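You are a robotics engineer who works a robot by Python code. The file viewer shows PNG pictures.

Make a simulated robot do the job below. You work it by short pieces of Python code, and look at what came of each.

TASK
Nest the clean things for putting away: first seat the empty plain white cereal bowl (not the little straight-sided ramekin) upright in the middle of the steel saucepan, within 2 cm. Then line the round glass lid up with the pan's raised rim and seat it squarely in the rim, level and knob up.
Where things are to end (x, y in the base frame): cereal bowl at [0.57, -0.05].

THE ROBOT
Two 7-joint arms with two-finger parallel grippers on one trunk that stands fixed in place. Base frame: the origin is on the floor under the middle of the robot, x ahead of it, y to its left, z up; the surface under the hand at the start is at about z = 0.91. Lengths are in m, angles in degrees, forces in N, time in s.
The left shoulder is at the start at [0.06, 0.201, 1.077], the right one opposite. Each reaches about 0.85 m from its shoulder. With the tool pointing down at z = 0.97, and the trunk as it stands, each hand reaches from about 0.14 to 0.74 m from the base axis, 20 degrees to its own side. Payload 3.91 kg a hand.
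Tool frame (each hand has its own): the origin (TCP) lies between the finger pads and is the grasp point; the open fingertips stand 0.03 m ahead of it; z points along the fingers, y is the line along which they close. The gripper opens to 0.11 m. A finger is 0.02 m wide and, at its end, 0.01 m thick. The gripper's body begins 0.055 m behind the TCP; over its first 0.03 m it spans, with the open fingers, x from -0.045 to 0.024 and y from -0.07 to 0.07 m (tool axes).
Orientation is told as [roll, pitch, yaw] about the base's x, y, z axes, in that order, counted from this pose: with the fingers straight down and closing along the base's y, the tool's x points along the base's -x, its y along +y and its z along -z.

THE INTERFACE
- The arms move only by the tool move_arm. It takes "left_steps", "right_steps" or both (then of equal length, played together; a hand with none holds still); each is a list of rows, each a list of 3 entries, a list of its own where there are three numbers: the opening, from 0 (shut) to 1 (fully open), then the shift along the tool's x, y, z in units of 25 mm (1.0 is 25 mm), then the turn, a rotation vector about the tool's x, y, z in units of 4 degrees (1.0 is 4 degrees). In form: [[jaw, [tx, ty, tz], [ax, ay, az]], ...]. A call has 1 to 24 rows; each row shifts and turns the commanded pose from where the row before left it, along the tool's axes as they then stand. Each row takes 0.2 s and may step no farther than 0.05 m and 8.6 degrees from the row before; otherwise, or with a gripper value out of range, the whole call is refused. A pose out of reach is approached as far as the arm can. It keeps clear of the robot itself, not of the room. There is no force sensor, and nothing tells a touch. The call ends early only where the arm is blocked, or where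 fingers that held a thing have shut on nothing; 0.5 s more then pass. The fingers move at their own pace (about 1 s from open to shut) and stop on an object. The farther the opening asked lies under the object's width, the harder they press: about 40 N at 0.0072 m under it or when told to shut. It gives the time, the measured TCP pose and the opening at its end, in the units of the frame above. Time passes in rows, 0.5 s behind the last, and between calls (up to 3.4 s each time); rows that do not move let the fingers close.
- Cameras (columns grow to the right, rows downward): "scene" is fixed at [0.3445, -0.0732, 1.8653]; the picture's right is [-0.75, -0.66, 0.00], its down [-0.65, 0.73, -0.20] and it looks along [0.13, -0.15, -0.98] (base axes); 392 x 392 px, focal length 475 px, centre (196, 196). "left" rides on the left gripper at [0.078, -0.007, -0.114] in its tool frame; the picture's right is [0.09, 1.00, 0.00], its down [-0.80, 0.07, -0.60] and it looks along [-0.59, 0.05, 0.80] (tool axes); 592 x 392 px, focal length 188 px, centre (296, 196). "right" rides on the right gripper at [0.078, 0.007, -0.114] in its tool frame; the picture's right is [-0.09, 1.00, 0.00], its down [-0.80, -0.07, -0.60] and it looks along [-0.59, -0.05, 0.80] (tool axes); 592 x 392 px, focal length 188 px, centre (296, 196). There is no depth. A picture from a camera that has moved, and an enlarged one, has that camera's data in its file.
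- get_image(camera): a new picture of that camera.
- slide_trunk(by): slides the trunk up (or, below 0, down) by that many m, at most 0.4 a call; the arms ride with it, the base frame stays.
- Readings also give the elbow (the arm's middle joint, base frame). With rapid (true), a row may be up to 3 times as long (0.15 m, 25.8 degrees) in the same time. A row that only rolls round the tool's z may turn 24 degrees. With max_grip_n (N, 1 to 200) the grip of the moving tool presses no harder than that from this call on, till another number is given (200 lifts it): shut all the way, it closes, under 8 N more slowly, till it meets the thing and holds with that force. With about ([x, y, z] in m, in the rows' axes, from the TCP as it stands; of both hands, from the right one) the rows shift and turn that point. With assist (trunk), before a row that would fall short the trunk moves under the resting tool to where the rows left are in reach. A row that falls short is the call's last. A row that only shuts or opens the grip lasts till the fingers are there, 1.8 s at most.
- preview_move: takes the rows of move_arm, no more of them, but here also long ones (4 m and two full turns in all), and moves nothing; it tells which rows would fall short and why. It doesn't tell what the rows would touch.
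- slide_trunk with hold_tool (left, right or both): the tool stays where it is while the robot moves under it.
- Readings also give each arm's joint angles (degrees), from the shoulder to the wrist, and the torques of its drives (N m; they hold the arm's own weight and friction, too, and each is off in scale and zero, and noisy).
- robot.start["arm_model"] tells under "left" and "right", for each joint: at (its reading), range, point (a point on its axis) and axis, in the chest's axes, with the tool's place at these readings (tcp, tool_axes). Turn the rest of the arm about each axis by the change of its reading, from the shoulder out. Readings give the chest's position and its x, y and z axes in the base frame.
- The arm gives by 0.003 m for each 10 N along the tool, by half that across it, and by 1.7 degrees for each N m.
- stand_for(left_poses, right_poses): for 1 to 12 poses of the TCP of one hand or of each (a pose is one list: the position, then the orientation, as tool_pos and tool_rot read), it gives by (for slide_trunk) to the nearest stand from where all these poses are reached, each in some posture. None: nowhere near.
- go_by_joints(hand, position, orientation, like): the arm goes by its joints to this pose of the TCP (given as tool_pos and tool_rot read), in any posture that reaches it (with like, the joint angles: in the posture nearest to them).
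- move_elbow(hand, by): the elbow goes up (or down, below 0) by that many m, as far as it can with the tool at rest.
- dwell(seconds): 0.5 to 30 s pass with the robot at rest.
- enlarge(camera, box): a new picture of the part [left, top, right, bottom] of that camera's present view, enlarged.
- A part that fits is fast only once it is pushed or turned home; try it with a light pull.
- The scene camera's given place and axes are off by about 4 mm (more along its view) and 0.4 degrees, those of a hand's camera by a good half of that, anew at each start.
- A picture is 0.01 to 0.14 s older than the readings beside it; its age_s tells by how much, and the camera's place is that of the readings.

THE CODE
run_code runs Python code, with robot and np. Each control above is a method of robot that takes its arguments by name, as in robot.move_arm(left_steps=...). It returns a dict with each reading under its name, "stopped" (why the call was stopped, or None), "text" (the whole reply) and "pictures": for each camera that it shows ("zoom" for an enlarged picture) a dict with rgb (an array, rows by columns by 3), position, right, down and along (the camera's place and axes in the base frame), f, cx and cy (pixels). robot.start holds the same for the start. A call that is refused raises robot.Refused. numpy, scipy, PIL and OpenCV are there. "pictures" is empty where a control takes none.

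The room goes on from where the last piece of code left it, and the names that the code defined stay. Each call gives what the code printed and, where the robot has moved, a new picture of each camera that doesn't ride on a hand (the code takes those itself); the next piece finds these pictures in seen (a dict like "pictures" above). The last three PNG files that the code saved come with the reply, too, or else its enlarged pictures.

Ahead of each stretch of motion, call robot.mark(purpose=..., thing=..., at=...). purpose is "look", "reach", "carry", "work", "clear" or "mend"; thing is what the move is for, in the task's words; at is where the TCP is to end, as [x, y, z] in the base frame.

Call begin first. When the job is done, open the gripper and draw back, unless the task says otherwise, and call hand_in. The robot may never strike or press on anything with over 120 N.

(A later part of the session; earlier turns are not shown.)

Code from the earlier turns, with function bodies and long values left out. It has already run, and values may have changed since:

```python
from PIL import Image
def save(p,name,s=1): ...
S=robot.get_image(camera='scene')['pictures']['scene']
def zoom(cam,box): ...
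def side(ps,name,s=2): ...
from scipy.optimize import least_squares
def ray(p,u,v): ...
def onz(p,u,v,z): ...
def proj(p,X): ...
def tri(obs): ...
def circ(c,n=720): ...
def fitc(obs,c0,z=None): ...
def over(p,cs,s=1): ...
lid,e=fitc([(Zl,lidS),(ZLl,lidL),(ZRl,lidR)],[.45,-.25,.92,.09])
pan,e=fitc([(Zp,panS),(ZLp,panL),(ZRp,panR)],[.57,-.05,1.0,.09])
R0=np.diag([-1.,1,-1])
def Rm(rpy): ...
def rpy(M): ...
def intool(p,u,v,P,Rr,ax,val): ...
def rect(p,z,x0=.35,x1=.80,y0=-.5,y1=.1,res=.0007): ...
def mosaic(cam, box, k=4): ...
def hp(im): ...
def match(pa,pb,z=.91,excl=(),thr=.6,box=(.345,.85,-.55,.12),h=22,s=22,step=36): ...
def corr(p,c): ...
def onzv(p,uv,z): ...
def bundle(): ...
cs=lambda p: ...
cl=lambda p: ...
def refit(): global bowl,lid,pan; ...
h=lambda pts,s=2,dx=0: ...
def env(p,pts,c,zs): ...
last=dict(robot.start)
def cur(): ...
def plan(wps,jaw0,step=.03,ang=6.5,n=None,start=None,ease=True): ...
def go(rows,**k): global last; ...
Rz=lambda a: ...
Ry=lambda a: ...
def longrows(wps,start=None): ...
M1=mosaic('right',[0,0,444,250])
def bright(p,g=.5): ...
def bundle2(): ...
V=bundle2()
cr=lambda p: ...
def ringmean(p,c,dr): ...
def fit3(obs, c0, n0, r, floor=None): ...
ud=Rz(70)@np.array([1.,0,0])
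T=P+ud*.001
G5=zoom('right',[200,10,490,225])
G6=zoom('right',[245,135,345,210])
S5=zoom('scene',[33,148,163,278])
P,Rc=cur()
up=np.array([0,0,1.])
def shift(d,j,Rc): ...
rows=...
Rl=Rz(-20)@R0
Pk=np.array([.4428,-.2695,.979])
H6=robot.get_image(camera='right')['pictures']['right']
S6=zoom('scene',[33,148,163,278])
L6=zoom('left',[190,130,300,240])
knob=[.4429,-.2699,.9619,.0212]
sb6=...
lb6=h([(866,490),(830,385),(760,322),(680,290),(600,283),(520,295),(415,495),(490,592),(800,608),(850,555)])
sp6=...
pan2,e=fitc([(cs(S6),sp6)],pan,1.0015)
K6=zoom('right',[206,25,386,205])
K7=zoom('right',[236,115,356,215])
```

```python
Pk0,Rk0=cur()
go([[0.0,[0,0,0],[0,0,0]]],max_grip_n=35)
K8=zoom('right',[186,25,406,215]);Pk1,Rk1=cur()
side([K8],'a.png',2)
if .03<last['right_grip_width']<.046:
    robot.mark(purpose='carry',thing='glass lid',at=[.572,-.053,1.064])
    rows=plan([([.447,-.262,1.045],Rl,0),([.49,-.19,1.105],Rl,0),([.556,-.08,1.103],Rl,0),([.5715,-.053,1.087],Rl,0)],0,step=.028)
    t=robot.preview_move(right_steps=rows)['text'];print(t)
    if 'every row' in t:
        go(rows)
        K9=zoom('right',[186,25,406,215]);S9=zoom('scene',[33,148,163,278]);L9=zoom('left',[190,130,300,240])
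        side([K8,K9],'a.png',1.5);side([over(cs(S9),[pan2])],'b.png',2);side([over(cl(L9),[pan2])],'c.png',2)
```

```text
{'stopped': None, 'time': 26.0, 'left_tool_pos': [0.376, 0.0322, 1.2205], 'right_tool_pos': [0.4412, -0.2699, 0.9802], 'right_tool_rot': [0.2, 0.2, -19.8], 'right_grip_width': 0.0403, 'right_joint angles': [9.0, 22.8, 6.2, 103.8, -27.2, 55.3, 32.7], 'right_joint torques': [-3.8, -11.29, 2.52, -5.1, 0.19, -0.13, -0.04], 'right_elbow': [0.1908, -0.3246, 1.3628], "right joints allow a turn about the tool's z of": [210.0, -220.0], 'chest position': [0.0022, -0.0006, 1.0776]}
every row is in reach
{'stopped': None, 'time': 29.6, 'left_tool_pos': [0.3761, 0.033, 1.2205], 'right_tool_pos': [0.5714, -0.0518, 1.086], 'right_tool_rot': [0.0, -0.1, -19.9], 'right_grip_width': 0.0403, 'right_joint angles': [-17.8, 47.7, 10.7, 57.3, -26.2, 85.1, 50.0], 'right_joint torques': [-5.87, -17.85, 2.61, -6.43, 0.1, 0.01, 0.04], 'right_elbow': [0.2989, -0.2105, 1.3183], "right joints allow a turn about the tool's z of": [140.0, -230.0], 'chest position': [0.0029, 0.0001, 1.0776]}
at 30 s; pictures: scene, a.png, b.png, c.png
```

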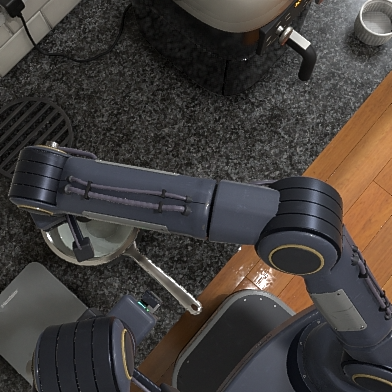

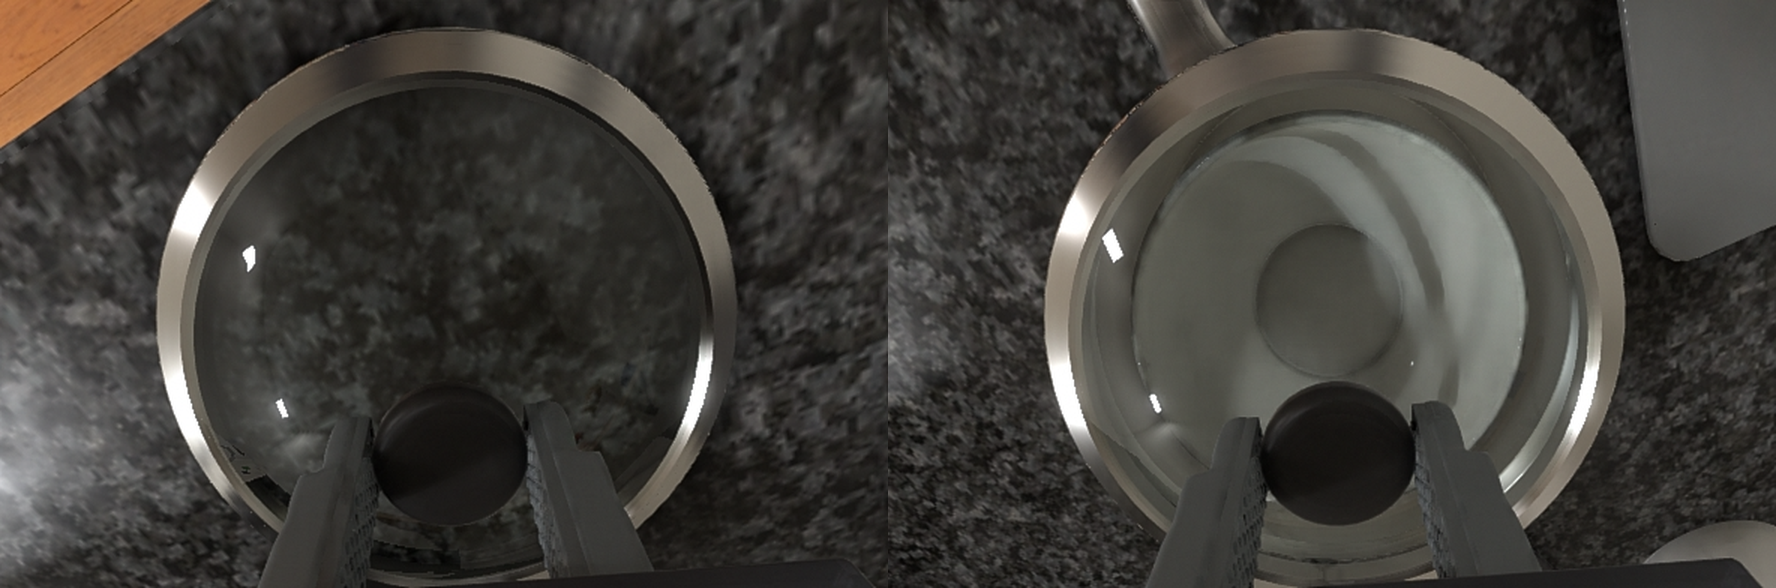

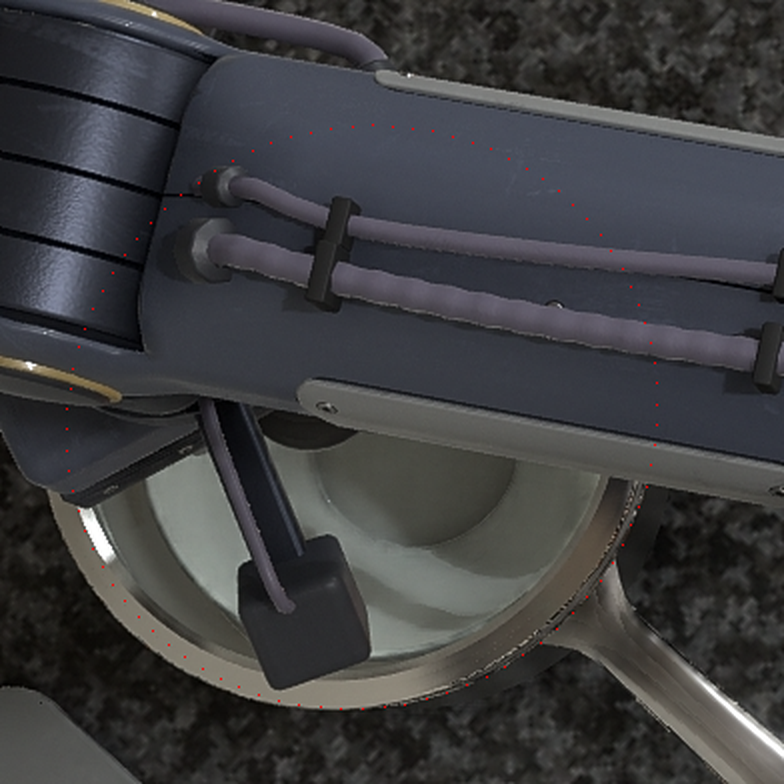

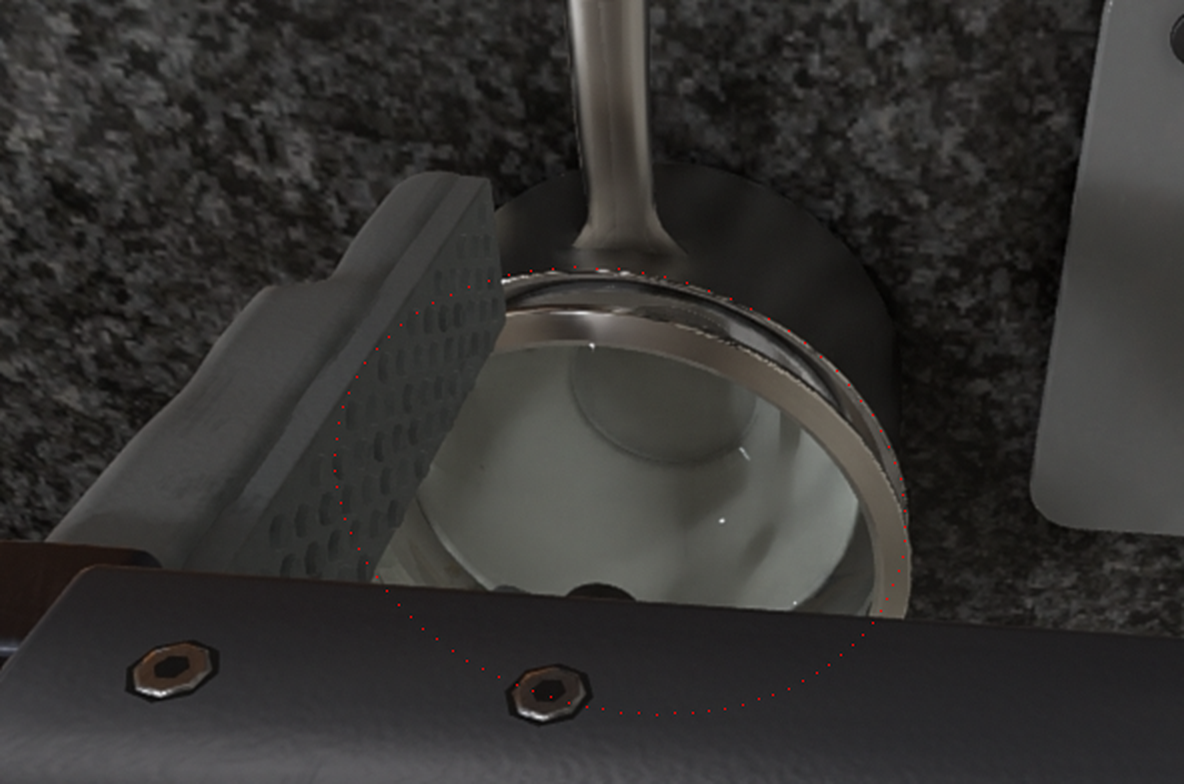

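```python
P,Rc=cur();zl=.9185+P[2]-.9805;print(zl)
k9=h([(1045,315),(1075,190),(1170,82),(1335,27),(1480,67),(1590,178),(1625,310),(1600,430),(1530,520),(1165,530),(1075,435)],1.5,888)
print('lid right',fitc([(cr(K9),k9)],pan2,zl))
print('lid on table',fitc([(cr(K8),k9)],lid,.9185))
bk9=h([(1133,310),(1170,190),(1250,126),(1330,112),(1450,155),(1510,230),(1526,305),(1500,410),(1150,392)],1.5,888)
print('bowl right',fitc([(cr(K9),bk9)],pan2,.981),'bowl scene',fitc([(cs(S6),sb6)],pan2,.981))
def fitxy(p,pts,z,r):
    X=onzv(p,pts,z);s=least_squares(lambda c:np.hypot(X[:,0]-c[0],X[:,1]-c[1])-r,[.57,-.05]);return s.x.round(4),np.sqrt(np.mean(s.fun**2)).round(5)
print('lid scene',fitxy(cs(S9),h([(48,492),(75,565),(130,635),(220,690),(335,711),(450,687),(540,630),(600,555),(628,482)]),zl,.0893))
print('lid left',fitxy(cl(L9),h([(507,314),(580,308),(680,325),(770,368),(850,432),(900,510),(912,570),(906,615)]),zl,.0893))
print('pan left',fitxy(cl(L9),h([(503,282),(590,271),(690,285),(780,325),(850,385),(895,455),(907,510)]),1.0015,.0888))
```

```text
1.024
lid right (array([ 0.5707, -0.0497,  1.024 ,  0.0889]), 0.0011)
lid on table (array([ 0.4433, -0.2675,  0.9185,  0.0888]), 0.00116)
bowl right (array([ 0.5715, -0.0529,  0.981 ,  0.0741]), 0.00028) bowl scene (array([ 0.5721, -0.0557,  0.981 ,  0.0744]), 0.00034)
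lid scene (array([ 0.5722, -0.0522]), np.float64(0.00065))
lid left (array([ 0.5726, -0.0522]), np.float64(0.00053))
pan left (array([ 0.5724, -0.0528]), np.float64(0.0003))
at 30 s; pictures: none, as the robot has not moved
```

```python
T=P+[0,-.0012,-.0255]
go(plan([(P+[0,-.0012,-.009],Rc,0),(T,Rc,0)],0,step=.008))
K10=zoom('right',[186,25,406,215]);S10=zoom('scene',[33,148,163,278]);L10=zoom('left',[215,150,305,220])
side([K9,K10],'a.png',1.5);side([over(cs(S10),[pan2])],'b.png',2);side([L10],'c.png',2)
```

```text
{'stopped': None, 'time': 31.0, 'left_tool_pos': [0.3756, 0.0338, 1.2198], 'right_tool_pos': [0.5705, -0.0531, 1.067], 'right_tool_rot': [0.2, -0.2, -19.9], 'right_grip_width': 0.0403, 'right_joint angles': [-16.9, 48.3, 10.4, 59.5, -26.2, 82.0, 50.1], 'right_joint torques': [-2.24, -12.02, 0.38, -3.55, -0.41, -0.27, -0.03], 'right_elbow': [0.2994, -0.2094, 1.3129], "right joints allow a turn about the tool's z of": [140.0, -240.0], 'chest position': [0.0008, -0.0, 1.078]}
at 31 s; pictures: scene, a.png, b.png, c.png
```

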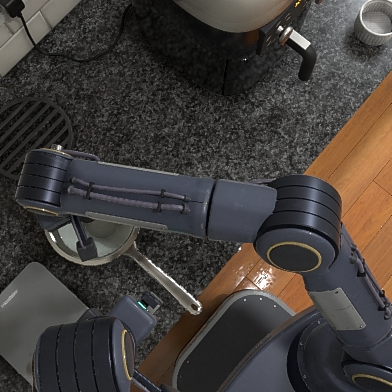

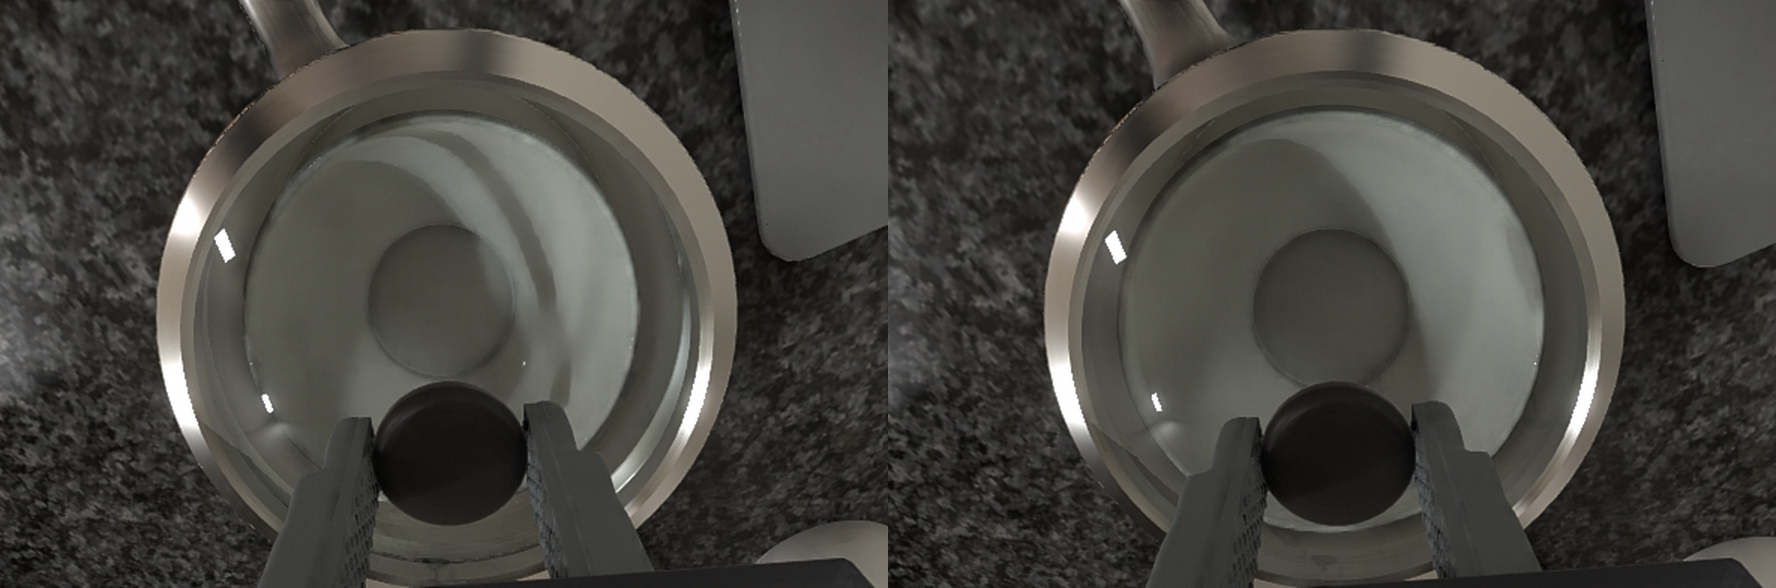

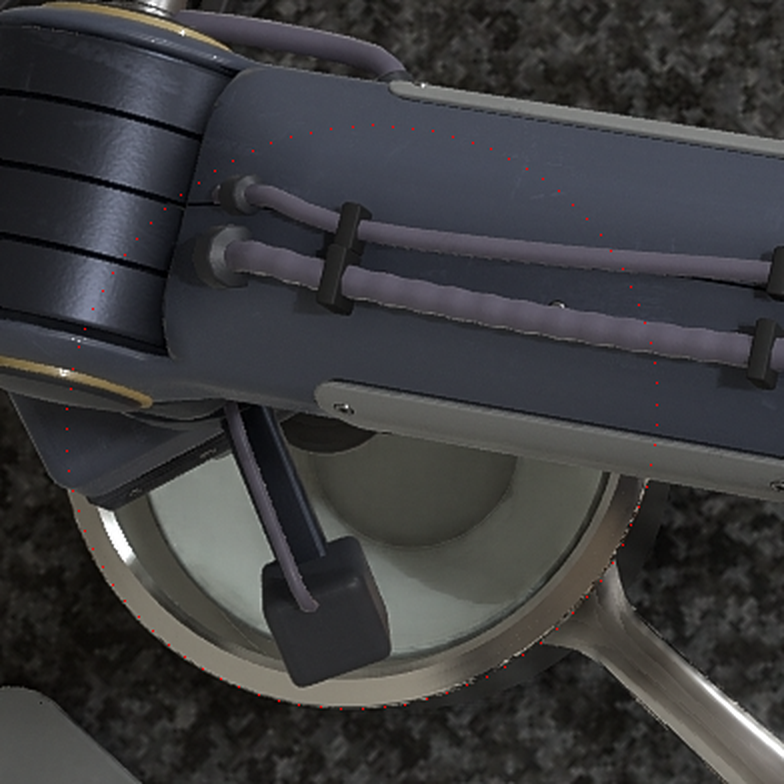

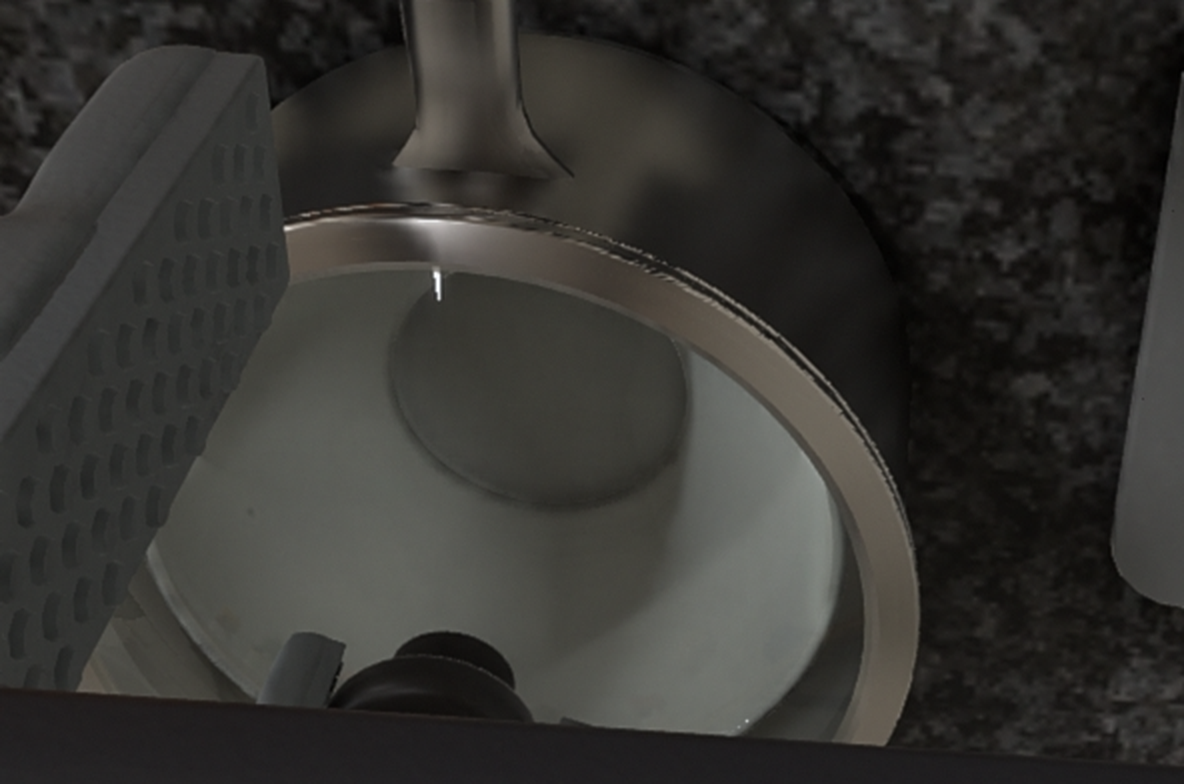

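```python
P,Rc=cur()
robot.mark(purpose='clear',thing='glass lid',at=[.47,-.23,1.13])
rows=[[.6,[0,0,0],[0,0,0]]]+plan([(P+[0,0,.05],Rc,.8),([.47,-.23,1.135],Rc,1.0)],.6,step=.03)
go(rows)
S11=zoom('scene',[33,148,163,278]);L11=zoom('left',[215,150,305,220]);H11=robot.get_image(camera='right')['pictures']['right']
uv=proj(cr(H11),circ(pan2));b=[int(uv[:,0].min()-15),int(uv[:,1].min()-25),int(min(592,uv[:,0].max()+25)),int(uv[:,1].max()+10)]
R11=zoom('right',b)
side([R11],'a.png',2);side([S11],'b.png',2);side([L11],'c.png',2)
```

```text
{'stopped': None, 'time': 35.1, 'left_tool_pos': [0.375, 0.032, 1.2207], 'right_tool_pos': [0.4737, -0.2303, 1.13], 'right_tool_rot': [-0.1, 0.1, -20.0], 'right_grip_width': 0.1091, 'right_joint angles': [-1.6, 19.5, 9.7, 83.0, -23.2, 82.5, 34.8], 'right_joint torques': [-3.87, -10.95, 2.67, -5.53, 0.05, 0.04, 0.05], 'right_elbow': [0.1721, -0.3085, 1.3761], "right joints allow a turn about the tool's z of": [140.0, -220.0], 'chest position': [0.0019, -0.0004, 1.0768]}
at 35 s; pictures: scene, a.png, b.png, c.png
```

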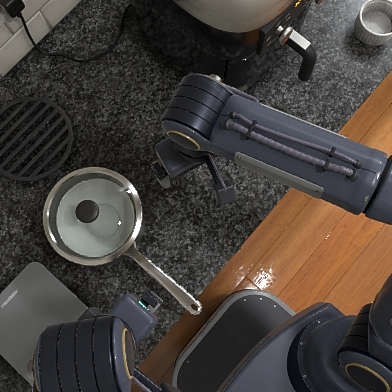

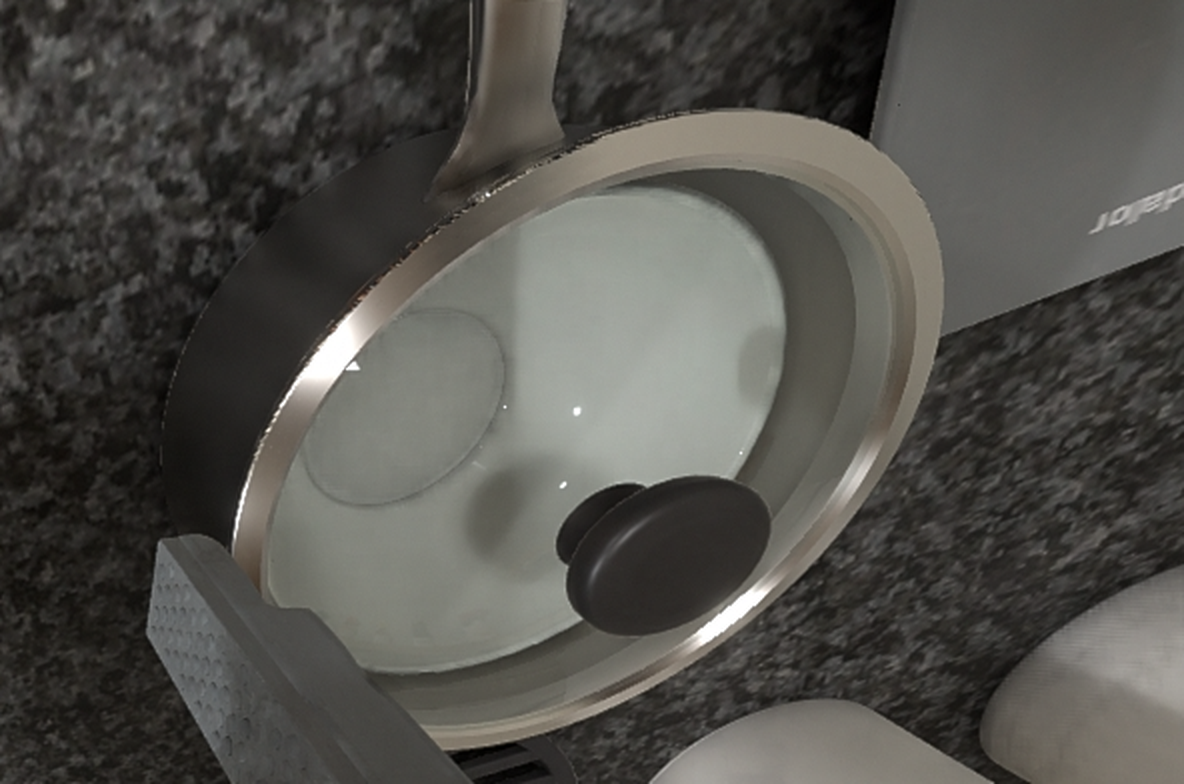

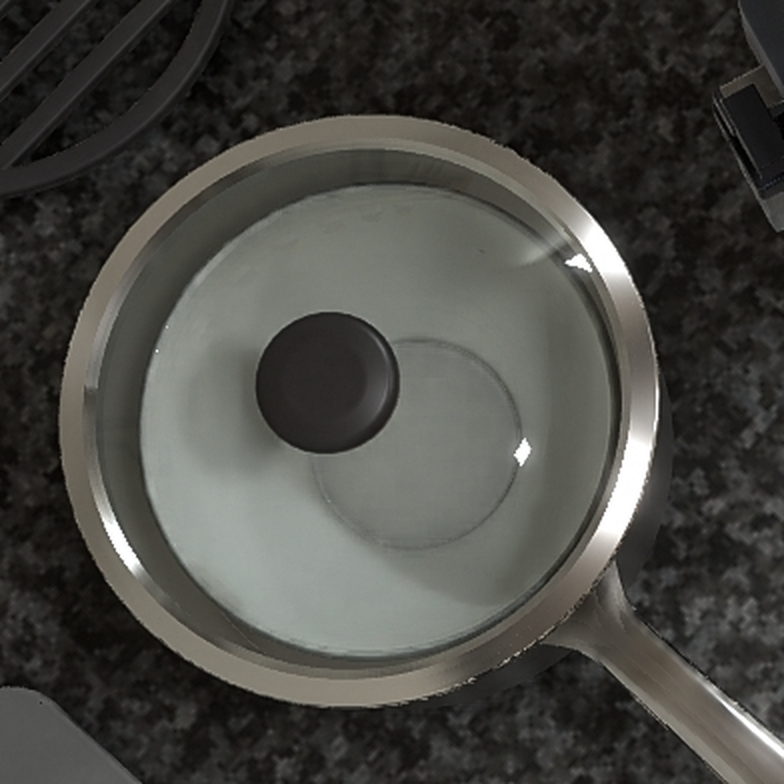

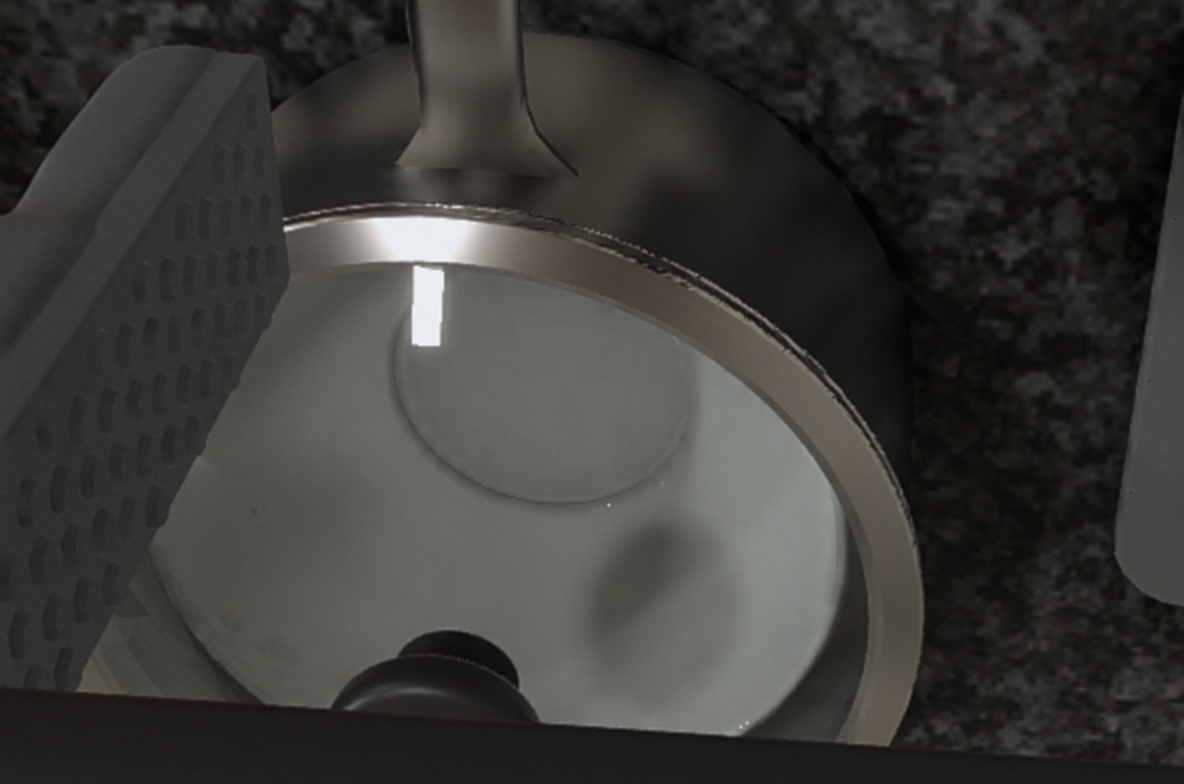

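```python
r11=h([(232,540),(262,435),(360,295),(490,190),(620,128),(740,108),(860,138),(925,205),(945,290),(915,430),(830,545),(700,660),(560,727),(450,750)])
s11=h([(59,415),(90,285),(190,172),(365,114),(500,146),(615,250),(660,405),(630,535),(540,642),(350,708),(195,665),(95,555)])
l11=h([(285,229),(420,214),(560,236),(700,296),(810,380),(890,485),(924,610),(915,690),(890,745)])
ob=[(cr(R11),r11),(cs(S11),s11),(cl(L11),l11)]
c,n,e=fit3(ob,[.572,-.053,1.004],[0,0],.0897);print(c.round(4),n.round(4),np.degrees(np.arccos(n[2])),e)
for o in ob: print(fitc([o],pan2,1.0035))
print('knob',fitc([(cs(S11),h([(256,383),(400,383),(328,312),(328,454)])),(cr(R11),h([(567,585),(600,520),(700,475),(760,497),(772,530),(730,598),(640,636),(585,620)]))],[.572,-.053,1.05,.02]))
print('pan',pan2)
Sf=robot.get_image(camera='scene')['pictures']['scene'];side([S,Sf],'a.png',2)
uv=proj(cr(H11),[.52,-.125,1.0])[0];side([bright(zoom('right',[int(uv[0]-45),int(uv[1]-35),int(uv[0]+45),int(uv[1]+25)]),.7)],'b.png',2)
```

```text
[ 0.5715 -0.0543  1.0075] [ 0.0043 -0.0069  1.    ] 0.4662992443154329 0.0007980423669299825
(array([ 0.5735, -0.0513,  1.0035,  0.0912]), 0.00055)
(array([ 0.5732, -0.0547,  1.0035,  0.0901]), 0.00057)
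(array([ 0.576 , -0.0549,  1.0035,  0.091 ]), 0.00027)
knob (array([ 0.5708, -0.0539,  1.0496,  0.0216]), 0.0015)
pan [ 0.5716 -0.0538  1.0015  0.0888]
at 35 s; pictures: a.png, b.png
```

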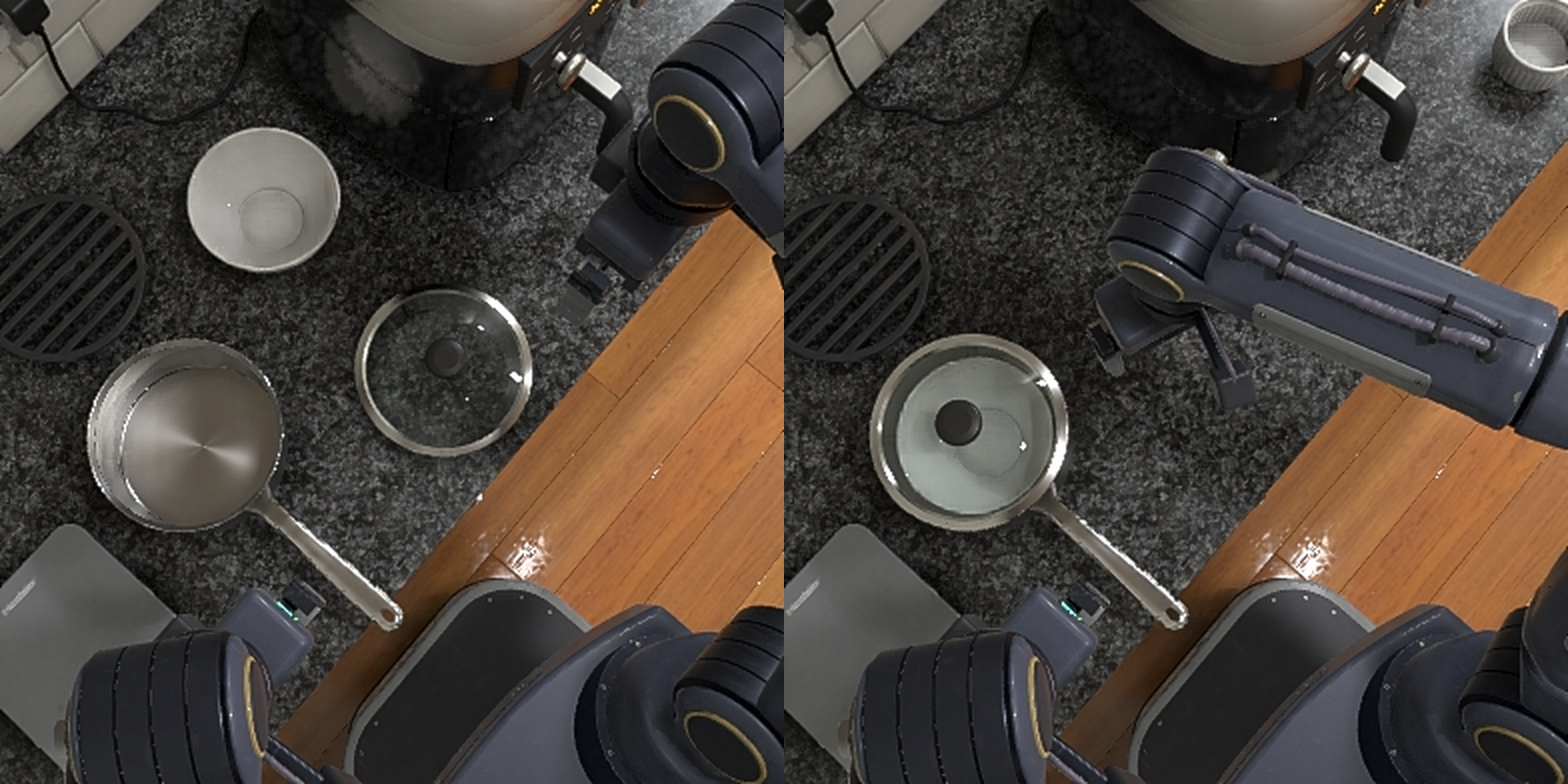

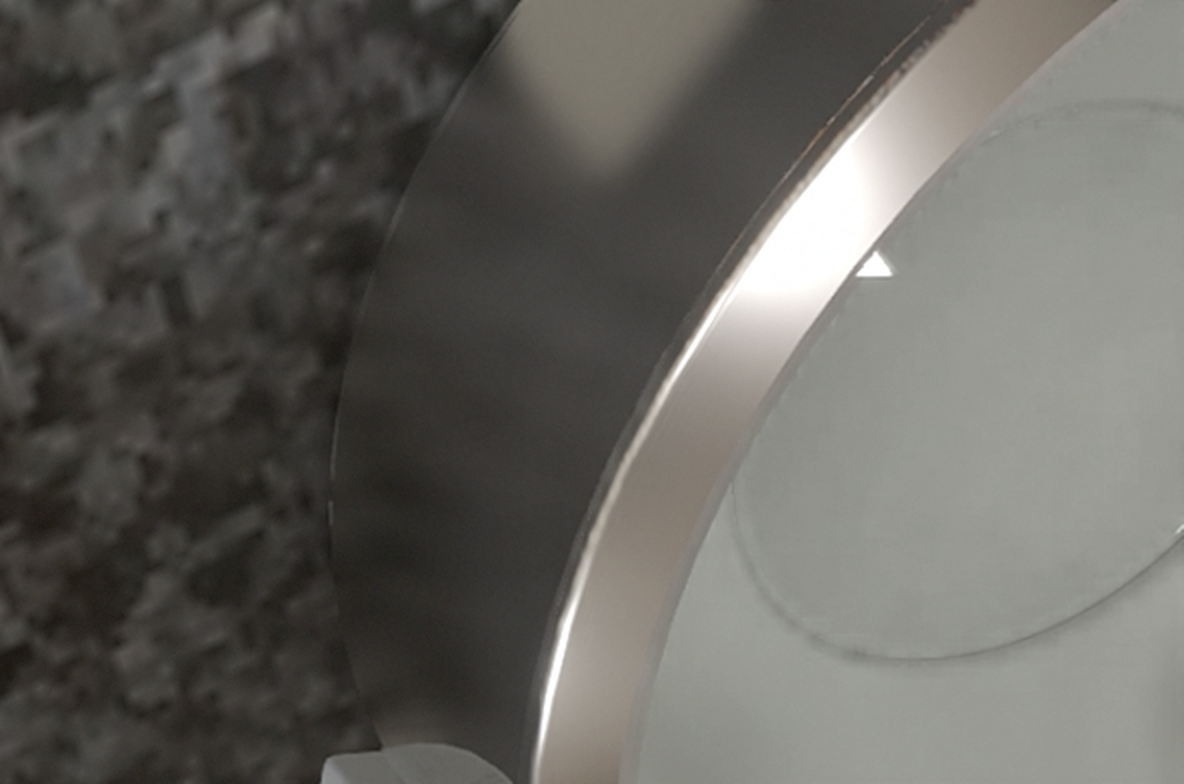

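```python
lip=[.5716,-.0538,.9962,.0838]
print(fitc([(cr(R11),h([(856,300),(845,235),(800,185),(835,390),(790,470)]))],lip,.9962))
side([over(cr(R11),[lip,pan2])],'a.png',2)
# the lid's ring as it lay on the counter, from earlier pictures
im=np.asarray(M1['rgb'])[200:880,150:960];Image.fromarray((255*(im/255.)**.6).astype('uint8')).resize((1215,1020),Image.LANCZOS).save('b.png')
side([bright(zoom('left',[240,160,280,185]),.6)],'c.png',2)
print('lid underside z', .909+(1.067-.9805), .909+(1.0496-.9619))
```

```text
(array([ 0.5634, -0.0445,  0.9962,  0.0694]), 0.00014)
lid underside z 0.9954999999999999 0.9967000000000001
at 35 s; pictures: a.png, b.png, c.png
```

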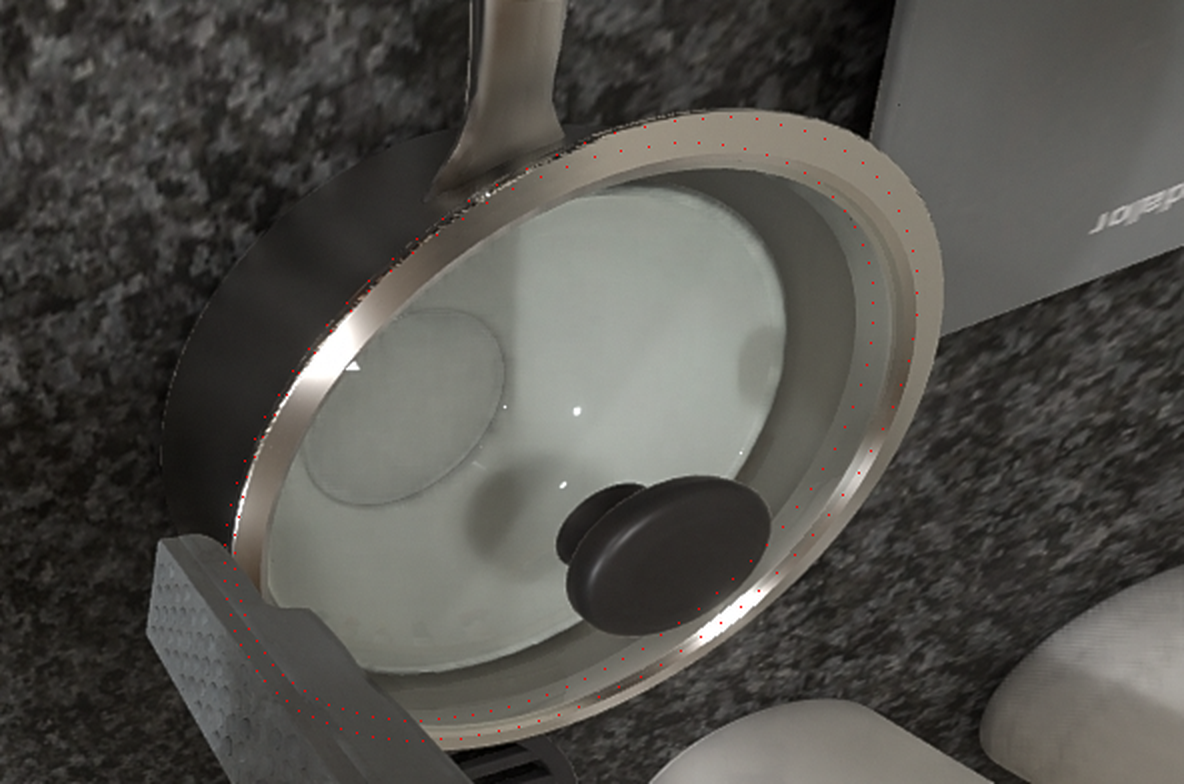

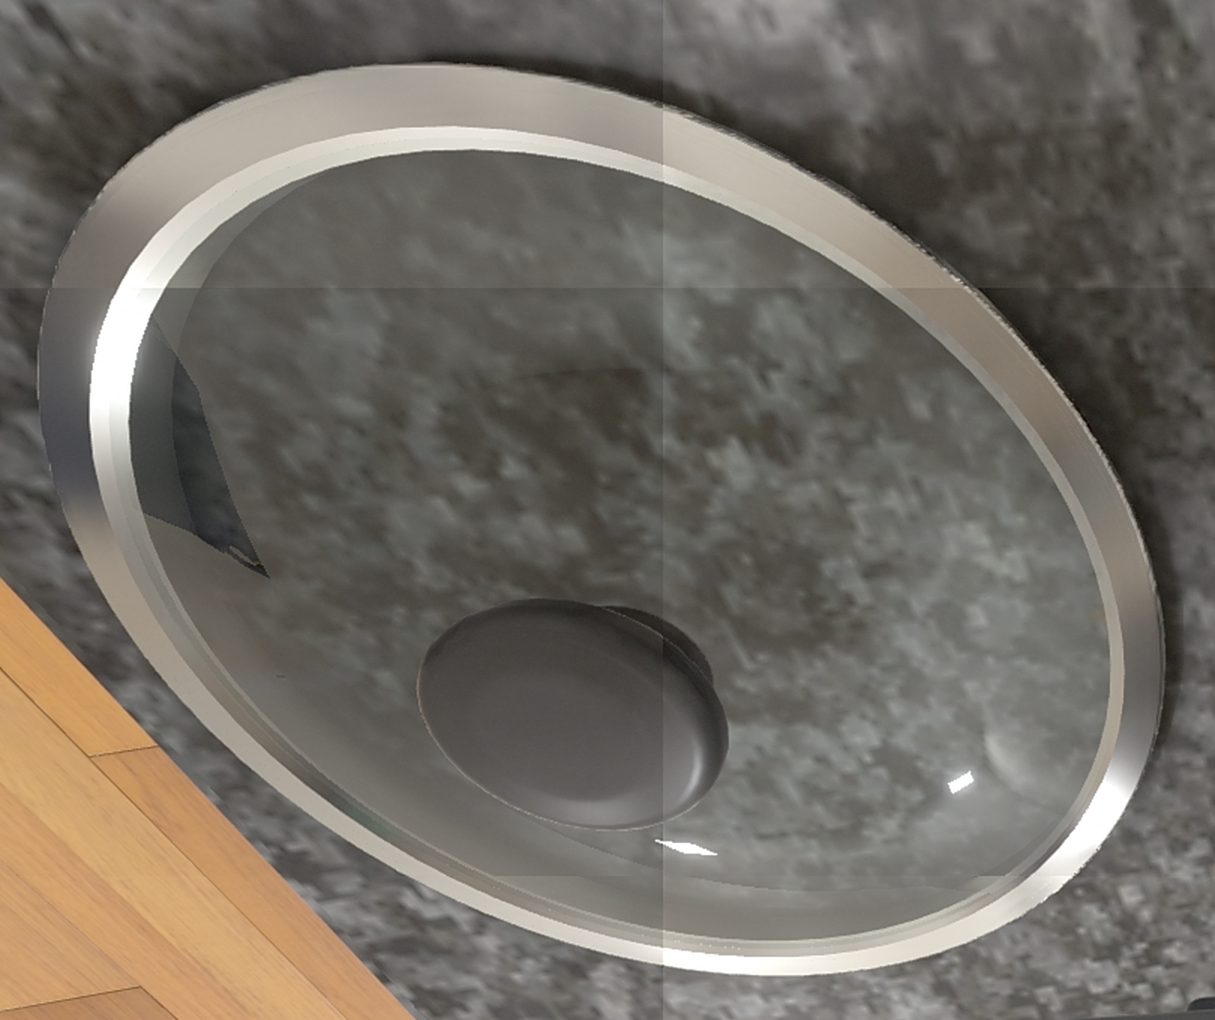

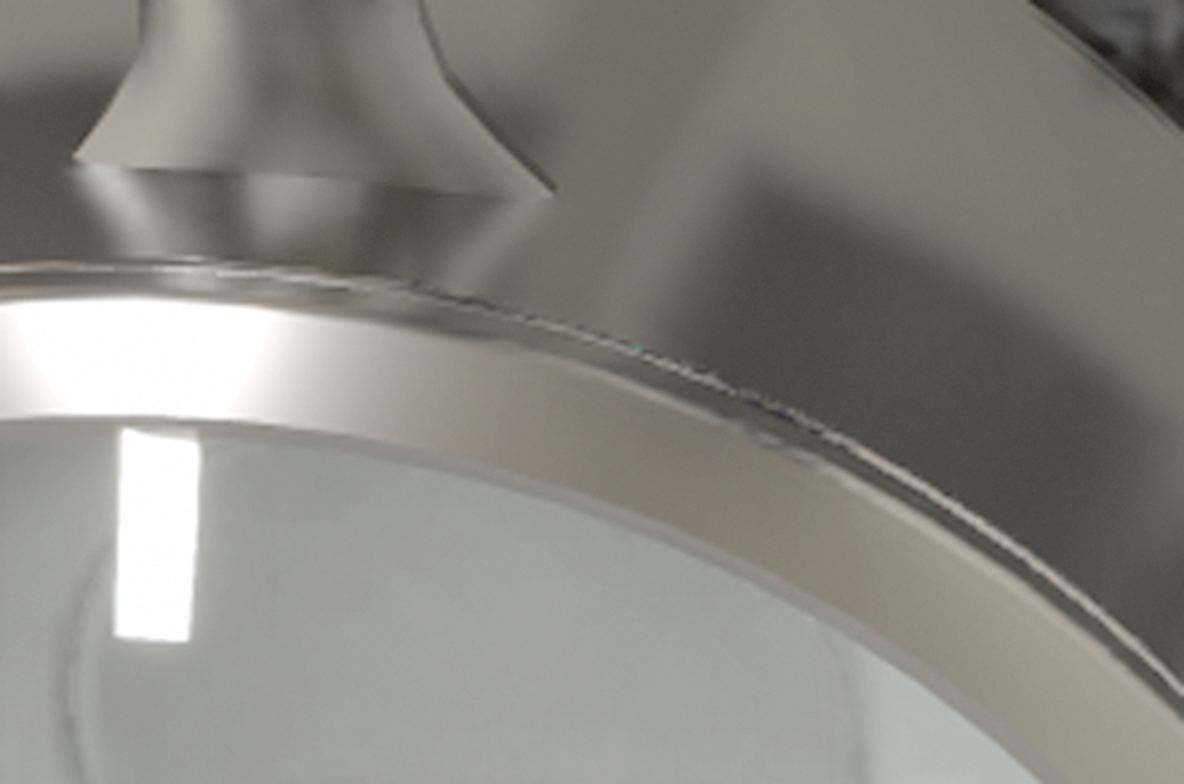

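```python
sk=[(150+u/1.5,200+v/1.5) for u,v in [(172,400),(190,300),(240,225),(310,182),(190,530),(560,833),(700,875),(850,891),(960,887)]]
out=[(150+u/1.5,200+v/1.5) for u,v in [(38,370),(100,195),(250,88),(440,63),(700,115),(950,270),(1120,480),(1165,660),(1100,860),(950,950),(790,976),(500,920),(250,770),(100,580)]]
inn=[(150+u/1.5,200+v/1.5) for u,v in [(130,400),(200,250),(460,149),(700,193),(950,350),(1110,660),(1020,868),(800,940),(500,876),(250,690)]]
p=corr(M1,V['R1'])
for z in (.916,.9185,.921): print('outer',fitc([(p,out)],lid,z),'inner',fitc([(p,inn)],lid,z))
for z in (.907,.909,.911): print('skirt on counter',fitc([(p,sk)],lid,z))
for z in (.992,.994,.996,.998):
    X=onzv(cr(R11),h([(856,300),(845,235),(800,185),(835,390),(790,470),(400,704),(480,691),(560,664)]),z);print(z,np.hypot(X[:,0]-.5716,X[:,1]+.0538).round(4))
```

```text
outer (array([ 0.4411, -0.2713,  0.916 ,  0.0914]), 0.00041) inner (array([ 0.4411, -0.2712,  0.916 ,  0.08  ]), 0.00033)
outer (array([ 0.4425, -0.2705,  0.9185,  0.0905]), 0.0004) inner (array([ 0.4425, -0.2704,  0.9185,  0.0792]), 0.00032)
outer (array([ 0.4439, -0.2697,  0.921 ,  0.0895]), 0.0004) inner (array([ 0.4439, -0.2696,  0.921 ,  0.0784]), 0.00032)
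skirt on counter (array([ 0.4469, -0.2657,  0.907 ,  0.0804]), 0.00263)
skirt on counter (array([ 0.448 , -0.2651,  0.909 ,  0.0798]), 0.00261)
skirt on counter (array([ 0.449 , -0.2645,  0.911 ,  0.0791]), 0.00259)
0.992 [0.0832 0.0839 0.083  0.0813 0.0789 0.0799 0.077  0.0766]
0.994 [0.0817 0.0828 0.0823 0.0794 0.0767 0.0786 0.0753 0.0745]
0.996 [0.0802 0.0817 0.0817 0.0775 0.0746 0.0775 0.0736 0.0724]
0.998 [0.0788 0.0807 0.0811 0.0757 0.0724 0.0763 0.072  0.0704]
at 35 s; pictures: none, as the robot has not moved
```

Request:
hand_in()

```text
Handed in.
```

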